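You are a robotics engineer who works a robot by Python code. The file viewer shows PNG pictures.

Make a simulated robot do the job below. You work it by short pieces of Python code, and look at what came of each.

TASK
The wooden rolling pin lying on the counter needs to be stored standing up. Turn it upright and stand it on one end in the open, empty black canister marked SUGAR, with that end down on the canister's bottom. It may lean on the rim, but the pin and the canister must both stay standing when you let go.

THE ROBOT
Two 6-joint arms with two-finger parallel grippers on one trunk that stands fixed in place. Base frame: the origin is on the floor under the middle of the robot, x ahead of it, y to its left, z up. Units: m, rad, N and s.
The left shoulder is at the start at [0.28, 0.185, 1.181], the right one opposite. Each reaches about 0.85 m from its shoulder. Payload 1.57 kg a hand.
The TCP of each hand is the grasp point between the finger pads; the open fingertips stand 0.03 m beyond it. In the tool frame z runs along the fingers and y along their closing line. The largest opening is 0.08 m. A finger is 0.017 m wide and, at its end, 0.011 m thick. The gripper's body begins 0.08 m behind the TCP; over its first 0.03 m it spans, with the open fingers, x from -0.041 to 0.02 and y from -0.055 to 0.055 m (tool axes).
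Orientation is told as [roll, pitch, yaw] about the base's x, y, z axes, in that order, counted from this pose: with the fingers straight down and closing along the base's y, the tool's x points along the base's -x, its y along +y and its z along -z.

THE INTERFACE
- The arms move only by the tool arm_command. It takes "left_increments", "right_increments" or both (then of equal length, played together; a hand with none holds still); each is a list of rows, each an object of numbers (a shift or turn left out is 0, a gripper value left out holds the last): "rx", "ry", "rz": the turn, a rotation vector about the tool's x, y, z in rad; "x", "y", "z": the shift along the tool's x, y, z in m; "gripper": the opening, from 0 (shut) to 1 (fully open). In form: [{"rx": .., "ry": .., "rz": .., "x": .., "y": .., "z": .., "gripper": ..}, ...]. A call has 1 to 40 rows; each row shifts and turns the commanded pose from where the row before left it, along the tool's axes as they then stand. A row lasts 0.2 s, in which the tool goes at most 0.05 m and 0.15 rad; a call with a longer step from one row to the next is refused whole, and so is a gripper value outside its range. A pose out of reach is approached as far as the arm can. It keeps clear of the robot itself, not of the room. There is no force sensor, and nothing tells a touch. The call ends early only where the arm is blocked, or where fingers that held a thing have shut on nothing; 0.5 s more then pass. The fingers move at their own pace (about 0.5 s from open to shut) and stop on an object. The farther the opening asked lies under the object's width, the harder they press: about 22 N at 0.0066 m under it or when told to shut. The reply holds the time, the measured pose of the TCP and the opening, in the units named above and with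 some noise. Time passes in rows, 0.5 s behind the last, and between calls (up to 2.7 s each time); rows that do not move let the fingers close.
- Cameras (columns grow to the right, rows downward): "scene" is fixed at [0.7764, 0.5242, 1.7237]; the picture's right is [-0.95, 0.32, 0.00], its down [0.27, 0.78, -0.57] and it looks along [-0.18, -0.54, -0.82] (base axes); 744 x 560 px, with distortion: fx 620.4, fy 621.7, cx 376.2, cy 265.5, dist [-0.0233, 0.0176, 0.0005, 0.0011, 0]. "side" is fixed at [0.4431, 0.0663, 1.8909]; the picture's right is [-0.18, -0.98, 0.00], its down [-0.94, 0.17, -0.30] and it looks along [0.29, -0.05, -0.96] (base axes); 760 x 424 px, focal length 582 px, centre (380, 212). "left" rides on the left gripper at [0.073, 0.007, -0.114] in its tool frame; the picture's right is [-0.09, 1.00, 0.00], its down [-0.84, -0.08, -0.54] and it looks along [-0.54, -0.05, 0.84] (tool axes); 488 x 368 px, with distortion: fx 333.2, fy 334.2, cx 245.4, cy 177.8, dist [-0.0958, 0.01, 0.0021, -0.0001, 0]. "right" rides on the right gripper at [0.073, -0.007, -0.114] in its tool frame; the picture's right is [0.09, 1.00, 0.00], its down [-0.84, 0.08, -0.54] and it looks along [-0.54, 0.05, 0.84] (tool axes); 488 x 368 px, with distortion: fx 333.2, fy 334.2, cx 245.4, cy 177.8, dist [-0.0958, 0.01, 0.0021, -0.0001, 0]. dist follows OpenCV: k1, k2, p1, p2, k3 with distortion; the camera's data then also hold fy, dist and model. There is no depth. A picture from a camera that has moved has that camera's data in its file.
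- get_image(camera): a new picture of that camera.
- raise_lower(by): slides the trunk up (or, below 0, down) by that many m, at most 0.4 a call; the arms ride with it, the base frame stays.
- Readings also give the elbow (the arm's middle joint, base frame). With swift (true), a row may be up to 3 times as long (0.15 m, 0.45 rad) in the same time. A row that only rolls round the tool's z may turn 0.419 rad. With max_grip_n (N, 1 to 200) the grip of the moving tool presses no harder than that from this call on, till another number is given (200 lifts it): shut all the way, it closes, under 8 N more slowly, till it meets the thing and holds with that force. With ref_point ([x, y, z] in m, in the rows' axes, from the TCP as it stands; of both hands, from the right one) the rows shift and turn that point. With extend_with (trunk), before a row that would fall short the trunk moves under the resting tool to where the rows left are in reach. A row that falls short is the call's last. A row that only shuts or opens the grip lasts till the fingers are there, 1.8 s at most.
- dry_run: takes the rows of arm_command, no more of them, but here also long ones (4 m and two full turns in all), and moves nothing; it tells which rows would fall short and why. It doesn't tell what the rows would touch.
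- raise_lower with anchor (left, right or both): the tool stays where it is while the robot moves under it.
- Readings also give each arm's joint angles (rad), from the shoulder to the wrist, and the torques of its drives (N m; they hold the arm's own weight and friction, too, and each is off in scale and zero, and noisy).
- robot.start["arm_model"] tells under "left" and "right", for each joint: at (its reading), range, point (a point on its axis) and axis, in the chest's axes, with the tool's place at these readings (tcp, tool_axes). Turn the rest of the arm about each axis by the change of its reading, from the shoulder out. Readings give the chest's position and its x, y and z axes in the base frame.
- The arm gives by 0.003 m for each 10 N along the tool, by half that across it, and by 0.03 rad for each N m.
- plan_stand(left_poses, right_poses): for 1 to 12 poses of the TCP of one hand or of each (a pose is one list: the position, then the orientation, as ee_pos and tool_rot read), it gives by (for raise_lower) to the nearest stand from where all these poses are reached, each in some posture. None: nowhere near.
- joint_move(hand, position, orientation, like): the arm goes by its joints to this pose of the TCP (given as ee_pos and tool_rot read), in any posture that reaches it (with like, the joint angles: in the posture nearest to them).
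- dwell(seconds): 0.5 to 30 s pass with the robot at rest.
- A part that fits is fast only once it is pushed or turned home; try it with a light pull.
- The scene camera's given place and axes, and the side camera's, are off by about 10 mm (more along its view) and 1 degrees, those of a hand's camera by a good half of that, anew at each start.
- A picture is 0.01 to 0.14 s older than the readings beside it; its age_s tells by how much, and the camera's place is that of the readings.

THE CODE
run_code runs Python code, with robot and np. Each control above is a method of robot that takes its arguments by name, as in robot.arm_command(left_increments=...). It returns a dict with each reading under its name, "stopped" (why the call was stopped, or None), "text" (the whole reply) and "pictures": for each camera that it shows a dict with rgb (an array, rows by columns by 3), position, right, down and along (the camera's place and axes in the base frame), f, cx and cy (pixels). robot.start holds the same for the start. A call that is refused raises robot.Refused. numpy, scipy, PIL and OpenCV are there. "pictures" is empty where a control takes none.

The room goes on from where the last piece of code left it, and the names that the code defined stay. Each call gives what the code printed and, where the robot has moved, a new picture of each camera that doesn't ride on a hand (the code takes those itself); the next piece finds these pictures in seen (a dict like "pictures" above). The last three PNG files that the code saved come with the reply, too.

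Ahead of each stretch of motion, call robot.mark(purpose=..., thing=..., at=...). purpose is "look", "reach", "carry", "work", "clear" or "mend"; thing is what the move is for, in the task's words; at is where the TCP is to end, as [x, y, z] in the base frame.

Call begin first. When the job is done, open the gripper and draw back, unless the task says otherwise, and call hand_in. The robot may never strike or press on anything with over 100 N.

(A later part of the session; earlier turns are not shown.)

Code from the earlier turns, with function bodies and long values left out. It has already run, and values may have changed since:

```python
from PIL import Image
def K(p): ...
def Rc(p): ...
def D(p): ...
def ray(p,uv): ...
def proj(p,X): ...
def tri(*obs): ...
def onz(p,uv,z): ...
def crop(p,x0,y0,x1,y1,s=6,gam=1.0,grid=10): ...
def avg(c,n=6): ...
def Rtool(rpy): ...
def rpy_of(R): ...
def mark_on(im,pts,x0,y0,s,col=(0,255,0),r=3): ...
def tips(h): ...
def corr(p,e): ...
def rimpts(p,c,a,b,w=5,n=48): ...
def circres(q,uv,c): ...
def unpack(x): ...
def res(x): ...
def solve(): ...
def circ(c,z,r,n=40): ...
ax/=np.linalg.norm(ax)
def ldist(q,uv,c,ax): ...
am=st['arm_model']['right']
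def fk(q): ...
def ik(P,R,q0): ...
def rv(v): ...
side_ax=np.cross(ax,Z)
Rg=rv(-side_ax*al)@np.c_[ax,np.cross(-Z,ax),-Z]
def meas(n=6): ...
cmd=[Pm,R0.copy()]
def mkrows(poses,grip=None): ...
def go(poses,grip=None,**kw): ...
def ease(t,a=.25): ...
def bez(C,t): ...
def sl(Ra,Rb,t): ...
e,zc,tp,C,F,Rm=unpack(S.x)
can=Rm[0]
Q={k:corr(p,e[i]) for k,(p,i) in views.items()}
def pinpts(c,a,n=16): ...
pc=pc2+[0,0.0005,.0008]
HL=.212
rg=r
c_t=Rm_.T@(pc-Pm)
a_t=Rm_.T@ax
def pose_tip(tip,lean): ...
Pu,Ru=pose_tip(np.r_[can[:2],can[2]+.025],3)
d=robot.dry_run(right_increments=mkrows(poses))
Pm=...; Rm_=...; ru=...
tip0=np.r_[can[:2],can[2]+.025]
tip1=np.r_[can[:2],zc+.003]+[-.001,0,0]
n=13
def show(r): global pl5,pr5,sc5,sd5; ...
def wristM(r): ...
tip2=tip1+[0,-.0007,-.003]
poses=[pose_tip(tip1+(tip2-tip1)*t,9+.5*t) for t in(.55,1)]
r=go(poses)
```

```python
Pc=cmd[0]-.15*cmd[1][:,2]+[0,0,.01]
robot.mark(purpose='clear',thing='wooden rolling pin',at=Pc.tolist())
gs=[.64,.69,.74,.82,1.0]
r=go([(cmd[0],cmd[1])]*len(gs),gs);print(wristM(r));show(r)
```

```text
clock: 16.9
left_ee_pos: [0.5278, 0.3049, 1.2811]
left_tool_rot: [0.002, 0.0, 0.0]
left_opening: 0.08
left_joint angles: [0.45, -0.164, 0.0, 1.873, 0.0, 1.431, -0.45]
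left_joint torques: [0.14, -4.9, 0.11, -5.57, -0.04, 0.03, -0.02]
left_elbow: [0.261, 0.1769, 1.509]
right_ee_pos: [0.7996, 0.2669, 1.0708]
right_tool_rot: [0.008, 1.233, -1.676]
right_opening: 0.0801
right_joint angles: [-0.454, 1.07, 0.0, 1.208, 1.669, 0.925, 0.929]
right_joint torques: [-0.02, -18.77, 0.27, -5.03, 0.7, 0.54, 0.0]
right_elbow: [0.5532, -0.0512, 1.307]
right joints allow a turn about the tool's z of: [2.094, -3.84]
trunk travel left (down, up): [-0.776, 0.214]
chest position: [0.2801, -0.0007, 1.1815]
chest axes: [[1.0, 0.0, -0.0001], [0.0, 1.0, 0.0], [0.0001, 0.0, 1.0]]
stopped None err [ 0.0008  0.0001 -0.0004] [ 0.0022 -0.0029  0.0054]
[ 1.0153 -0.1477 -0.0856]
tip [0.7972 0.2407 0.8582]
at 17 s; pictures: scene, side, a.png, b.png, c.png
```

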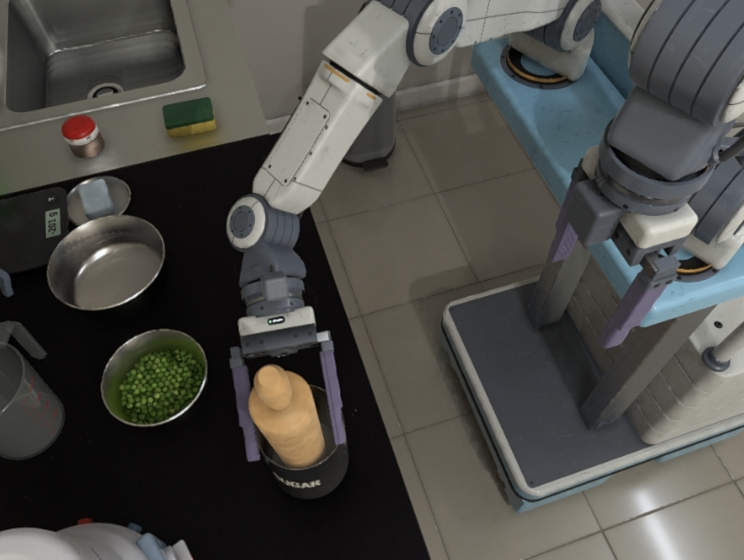

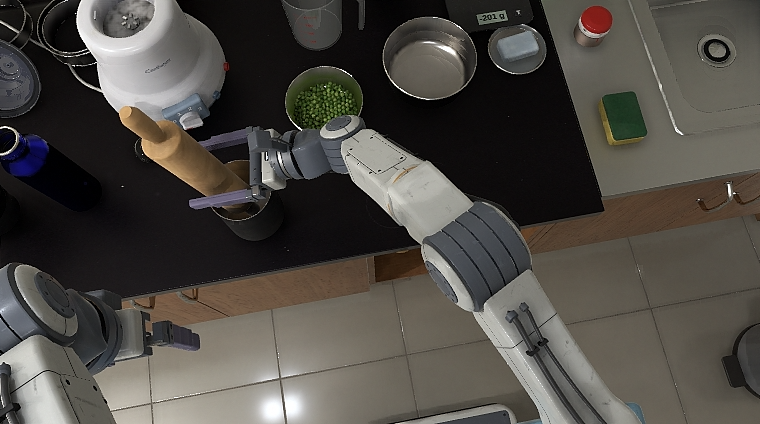

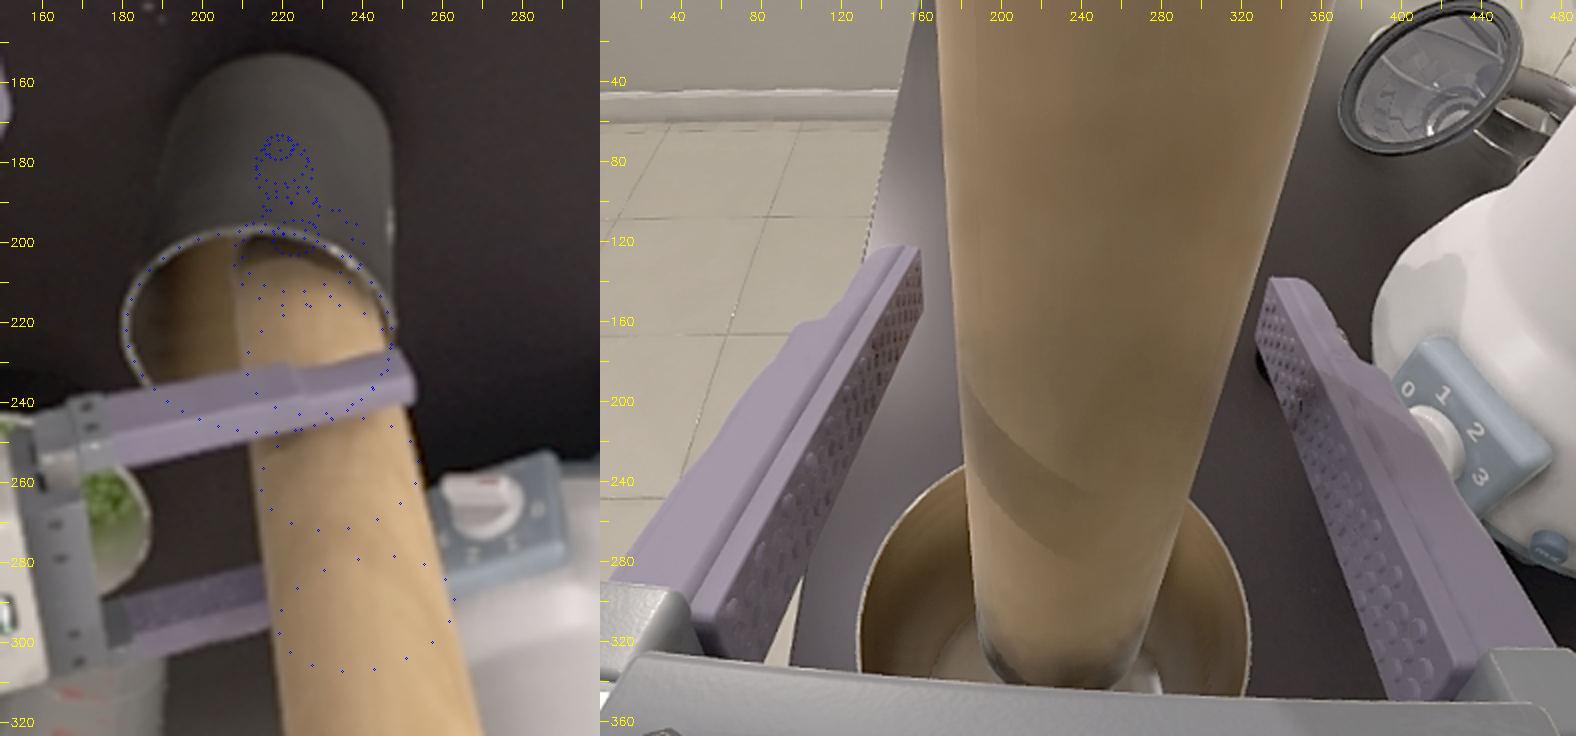

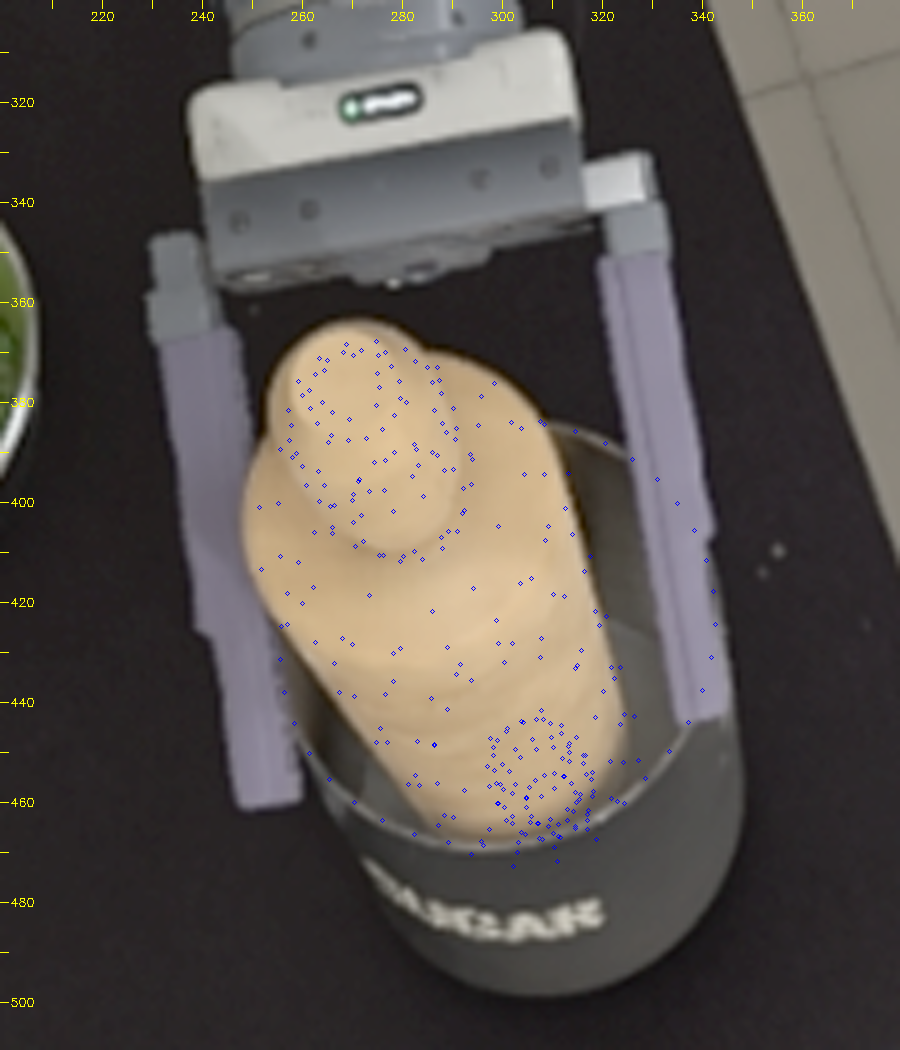

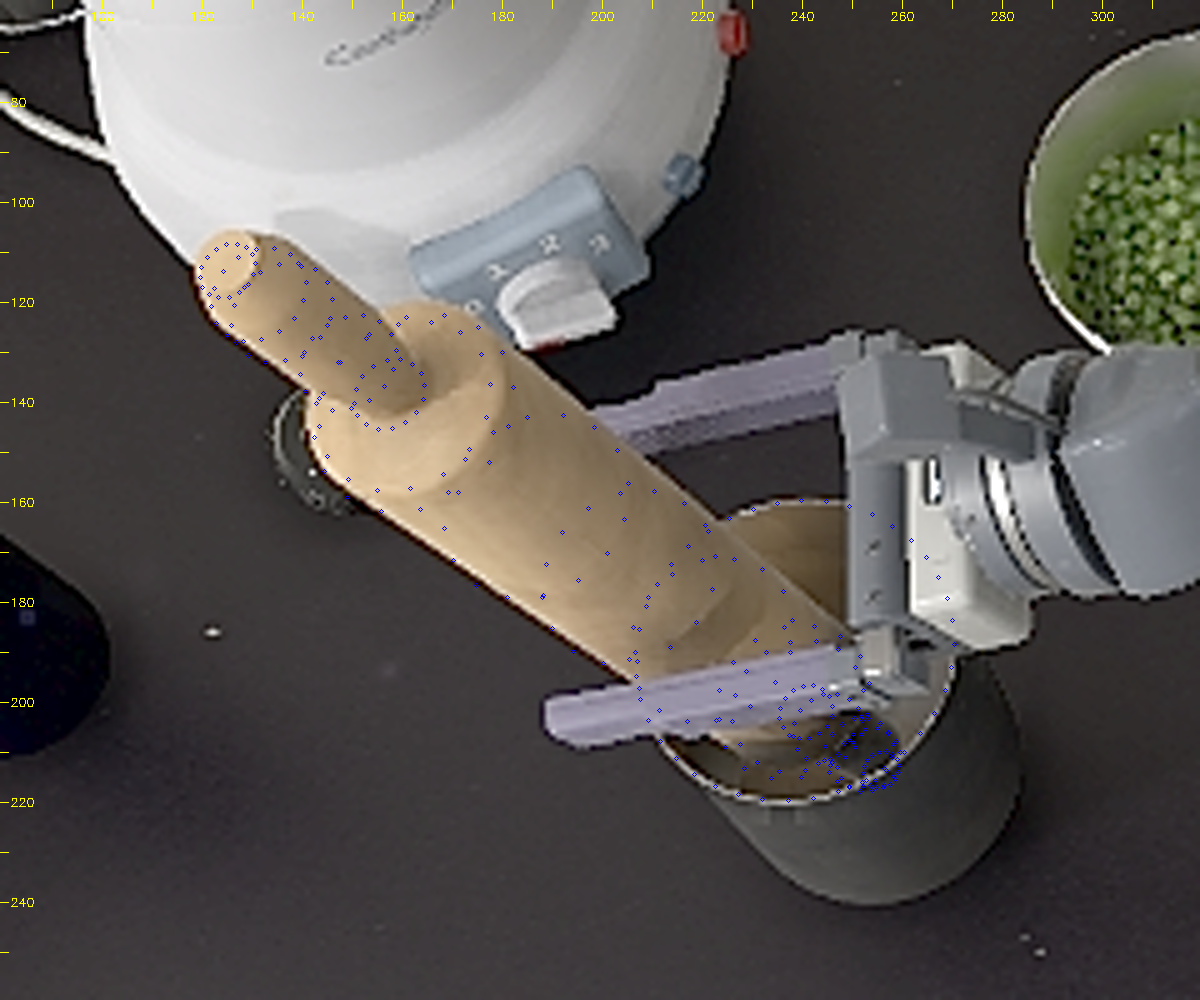

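```python
sd_rel=sd5;sc_rel=sc5
Pc=cmd[0]-.19*cmd[1][:,2]+[0,0,.01]
n=8;poses=[(bez([cmd[0],Pc],ease(i/n,.4)),cmd[1]) for i in range(1,n+1)]
d=robot.dry_run(right_increments=mkrows(poses));print(d['text'])
assert 'every row is in reach' in d['text']
robot.mark(purpose='clear',thing='wooden rolling pin',at=Pc.tolist())
r=go(poses)
pr6=avg('right');pl6=avg('left');sd6=avg('side')
Image.fromarray(np.hstack([crop(pl6,0,0,488,368,2,.6,20),crop(pr6,0,0,488,368,2,.6,20)])).save('a.png')
Image.fromarray(np.hstack([crop(sd_rel,100,90,300,250,4,.6,10),crop(sd6,100,90,300,250,4,.6,10)])).save('b.png')
```

```text
every row is in reach
clock: 19.0
left_ee_pos: [0.5279, 0.3048, 1.2811]
left_tool_rot: [0.002, 0.0, 0.0]
left_opening: 0.08
left_joint angles: [0.45, -0.164, 0.0, 1.873, 0.0, 1.433, -0.45]
left_joint torques: [-0.01, -5.19, 0.06, -5.42, -0.06, -0.01, -0.02]
left_elbow: [0.261, 0.1769, 1.509]
right_ee_pos: [0.7768, 0.0891, 1.144]
right_tool_rot: [0.008, 1.233, -1.676]
right_opening: 0.0801
right_joint angles: [-0.133, 0.733, 0.0, 1.63, 1.499, 1.161, 0.833]
right_joint torques: [0.43, -16.26, 0.27, -4.38, 0.61, 0.74, 0.06]
right_elbow: [0.5217, -0.1511, 1.4026]
right joints allow a turn about the tool's z of: [2.094, -3.84]
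trunk travel left (down, up): [-0.776, 0.214]
chest position: [0.2801, -0.0008, 1.1815]
chest axes: [[1.0, 0.0, -0.0001], [0.0, 1.0, 0.0], [0.0001, 0.0, 1.0]]
stopped None err [-0.0009  0.0001 -0.0006] [ 0.0022 -0.0029  0.0054]
at 19 s; pictures: scene, side, a.png, b.png
```

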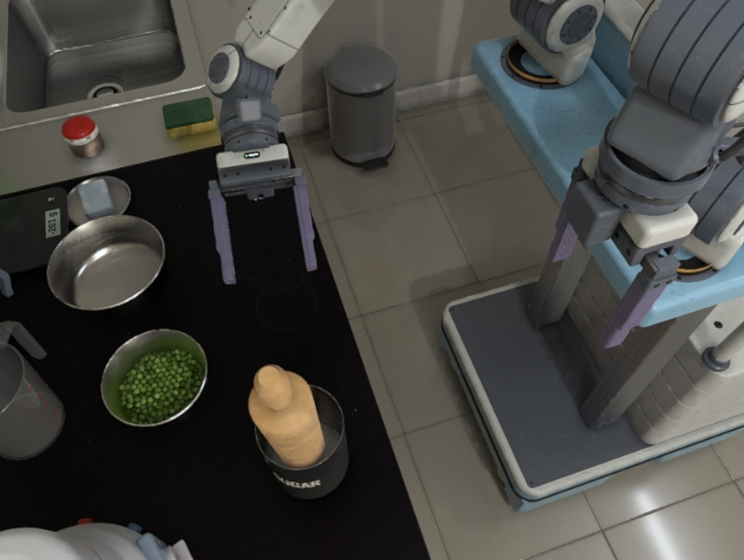

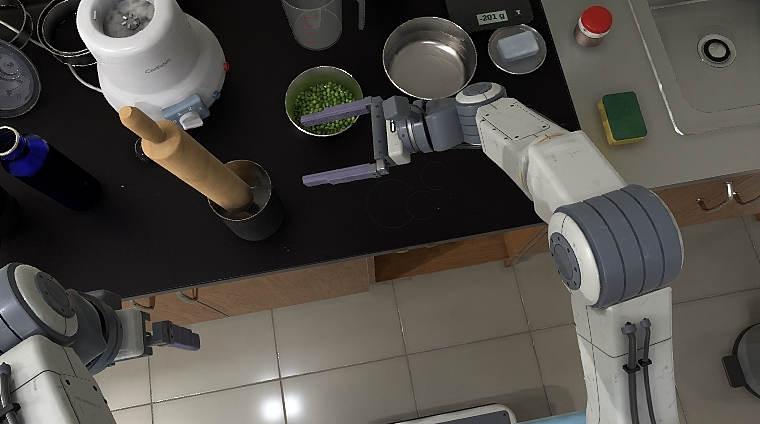

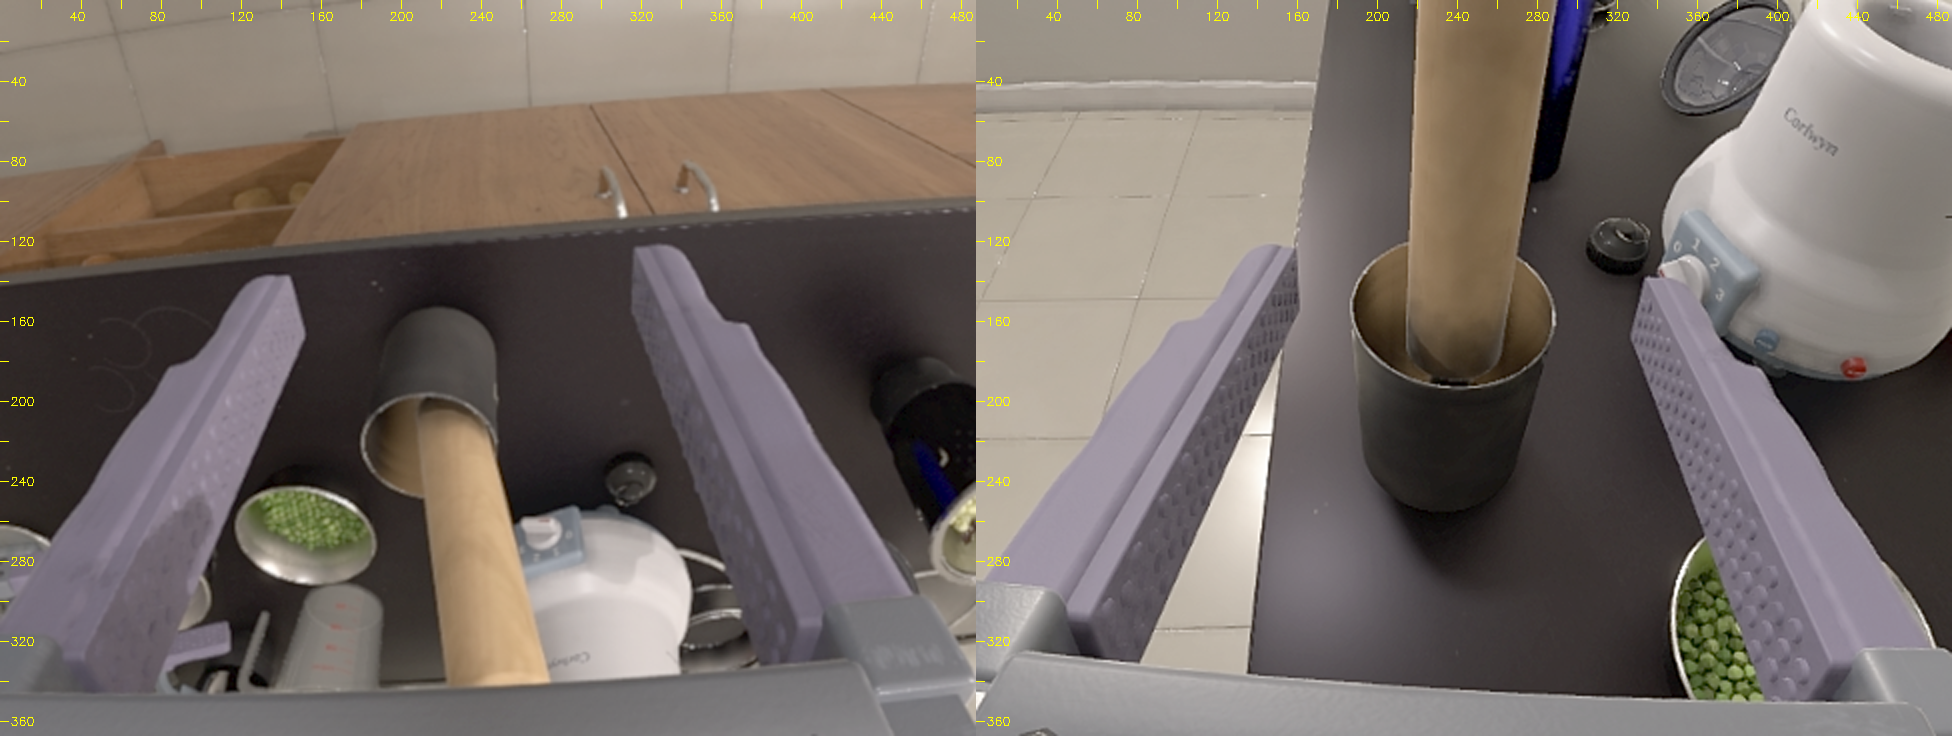

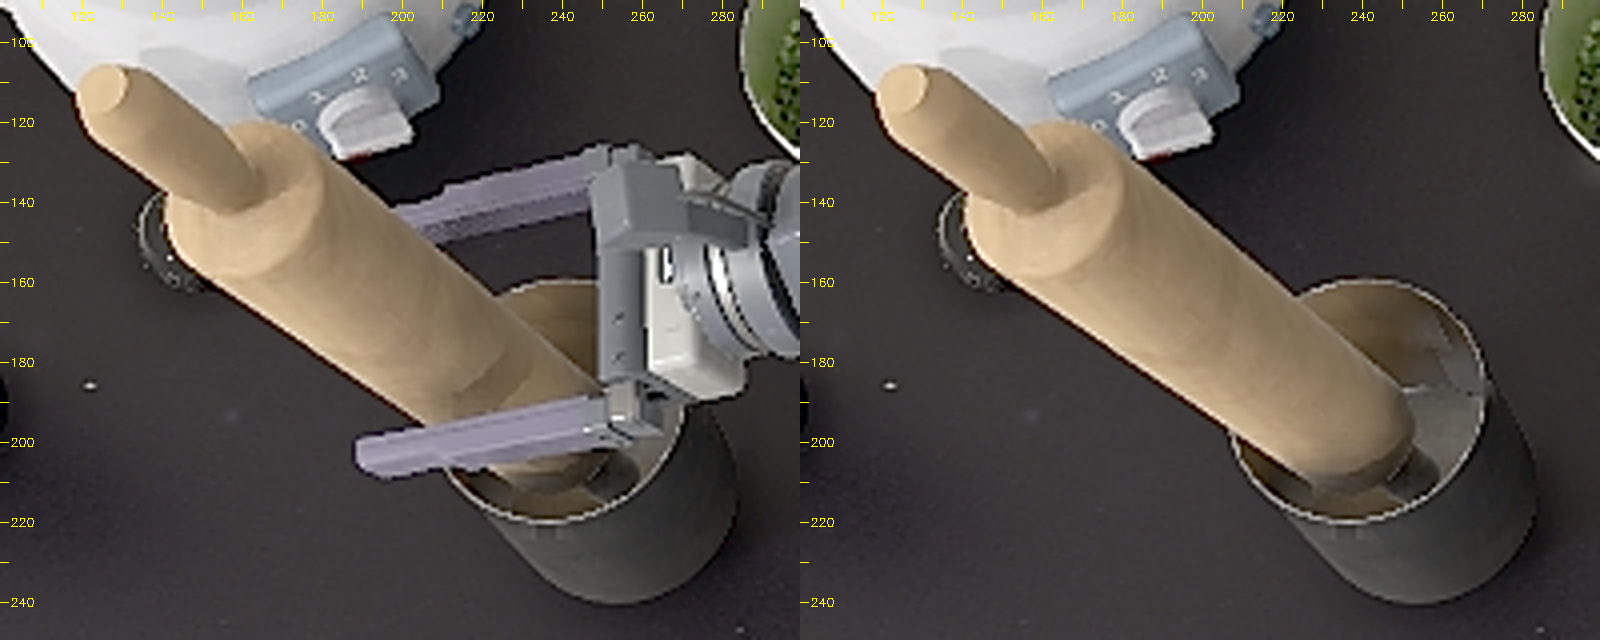

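Request:
hand_in()

```text
Handed in.
```

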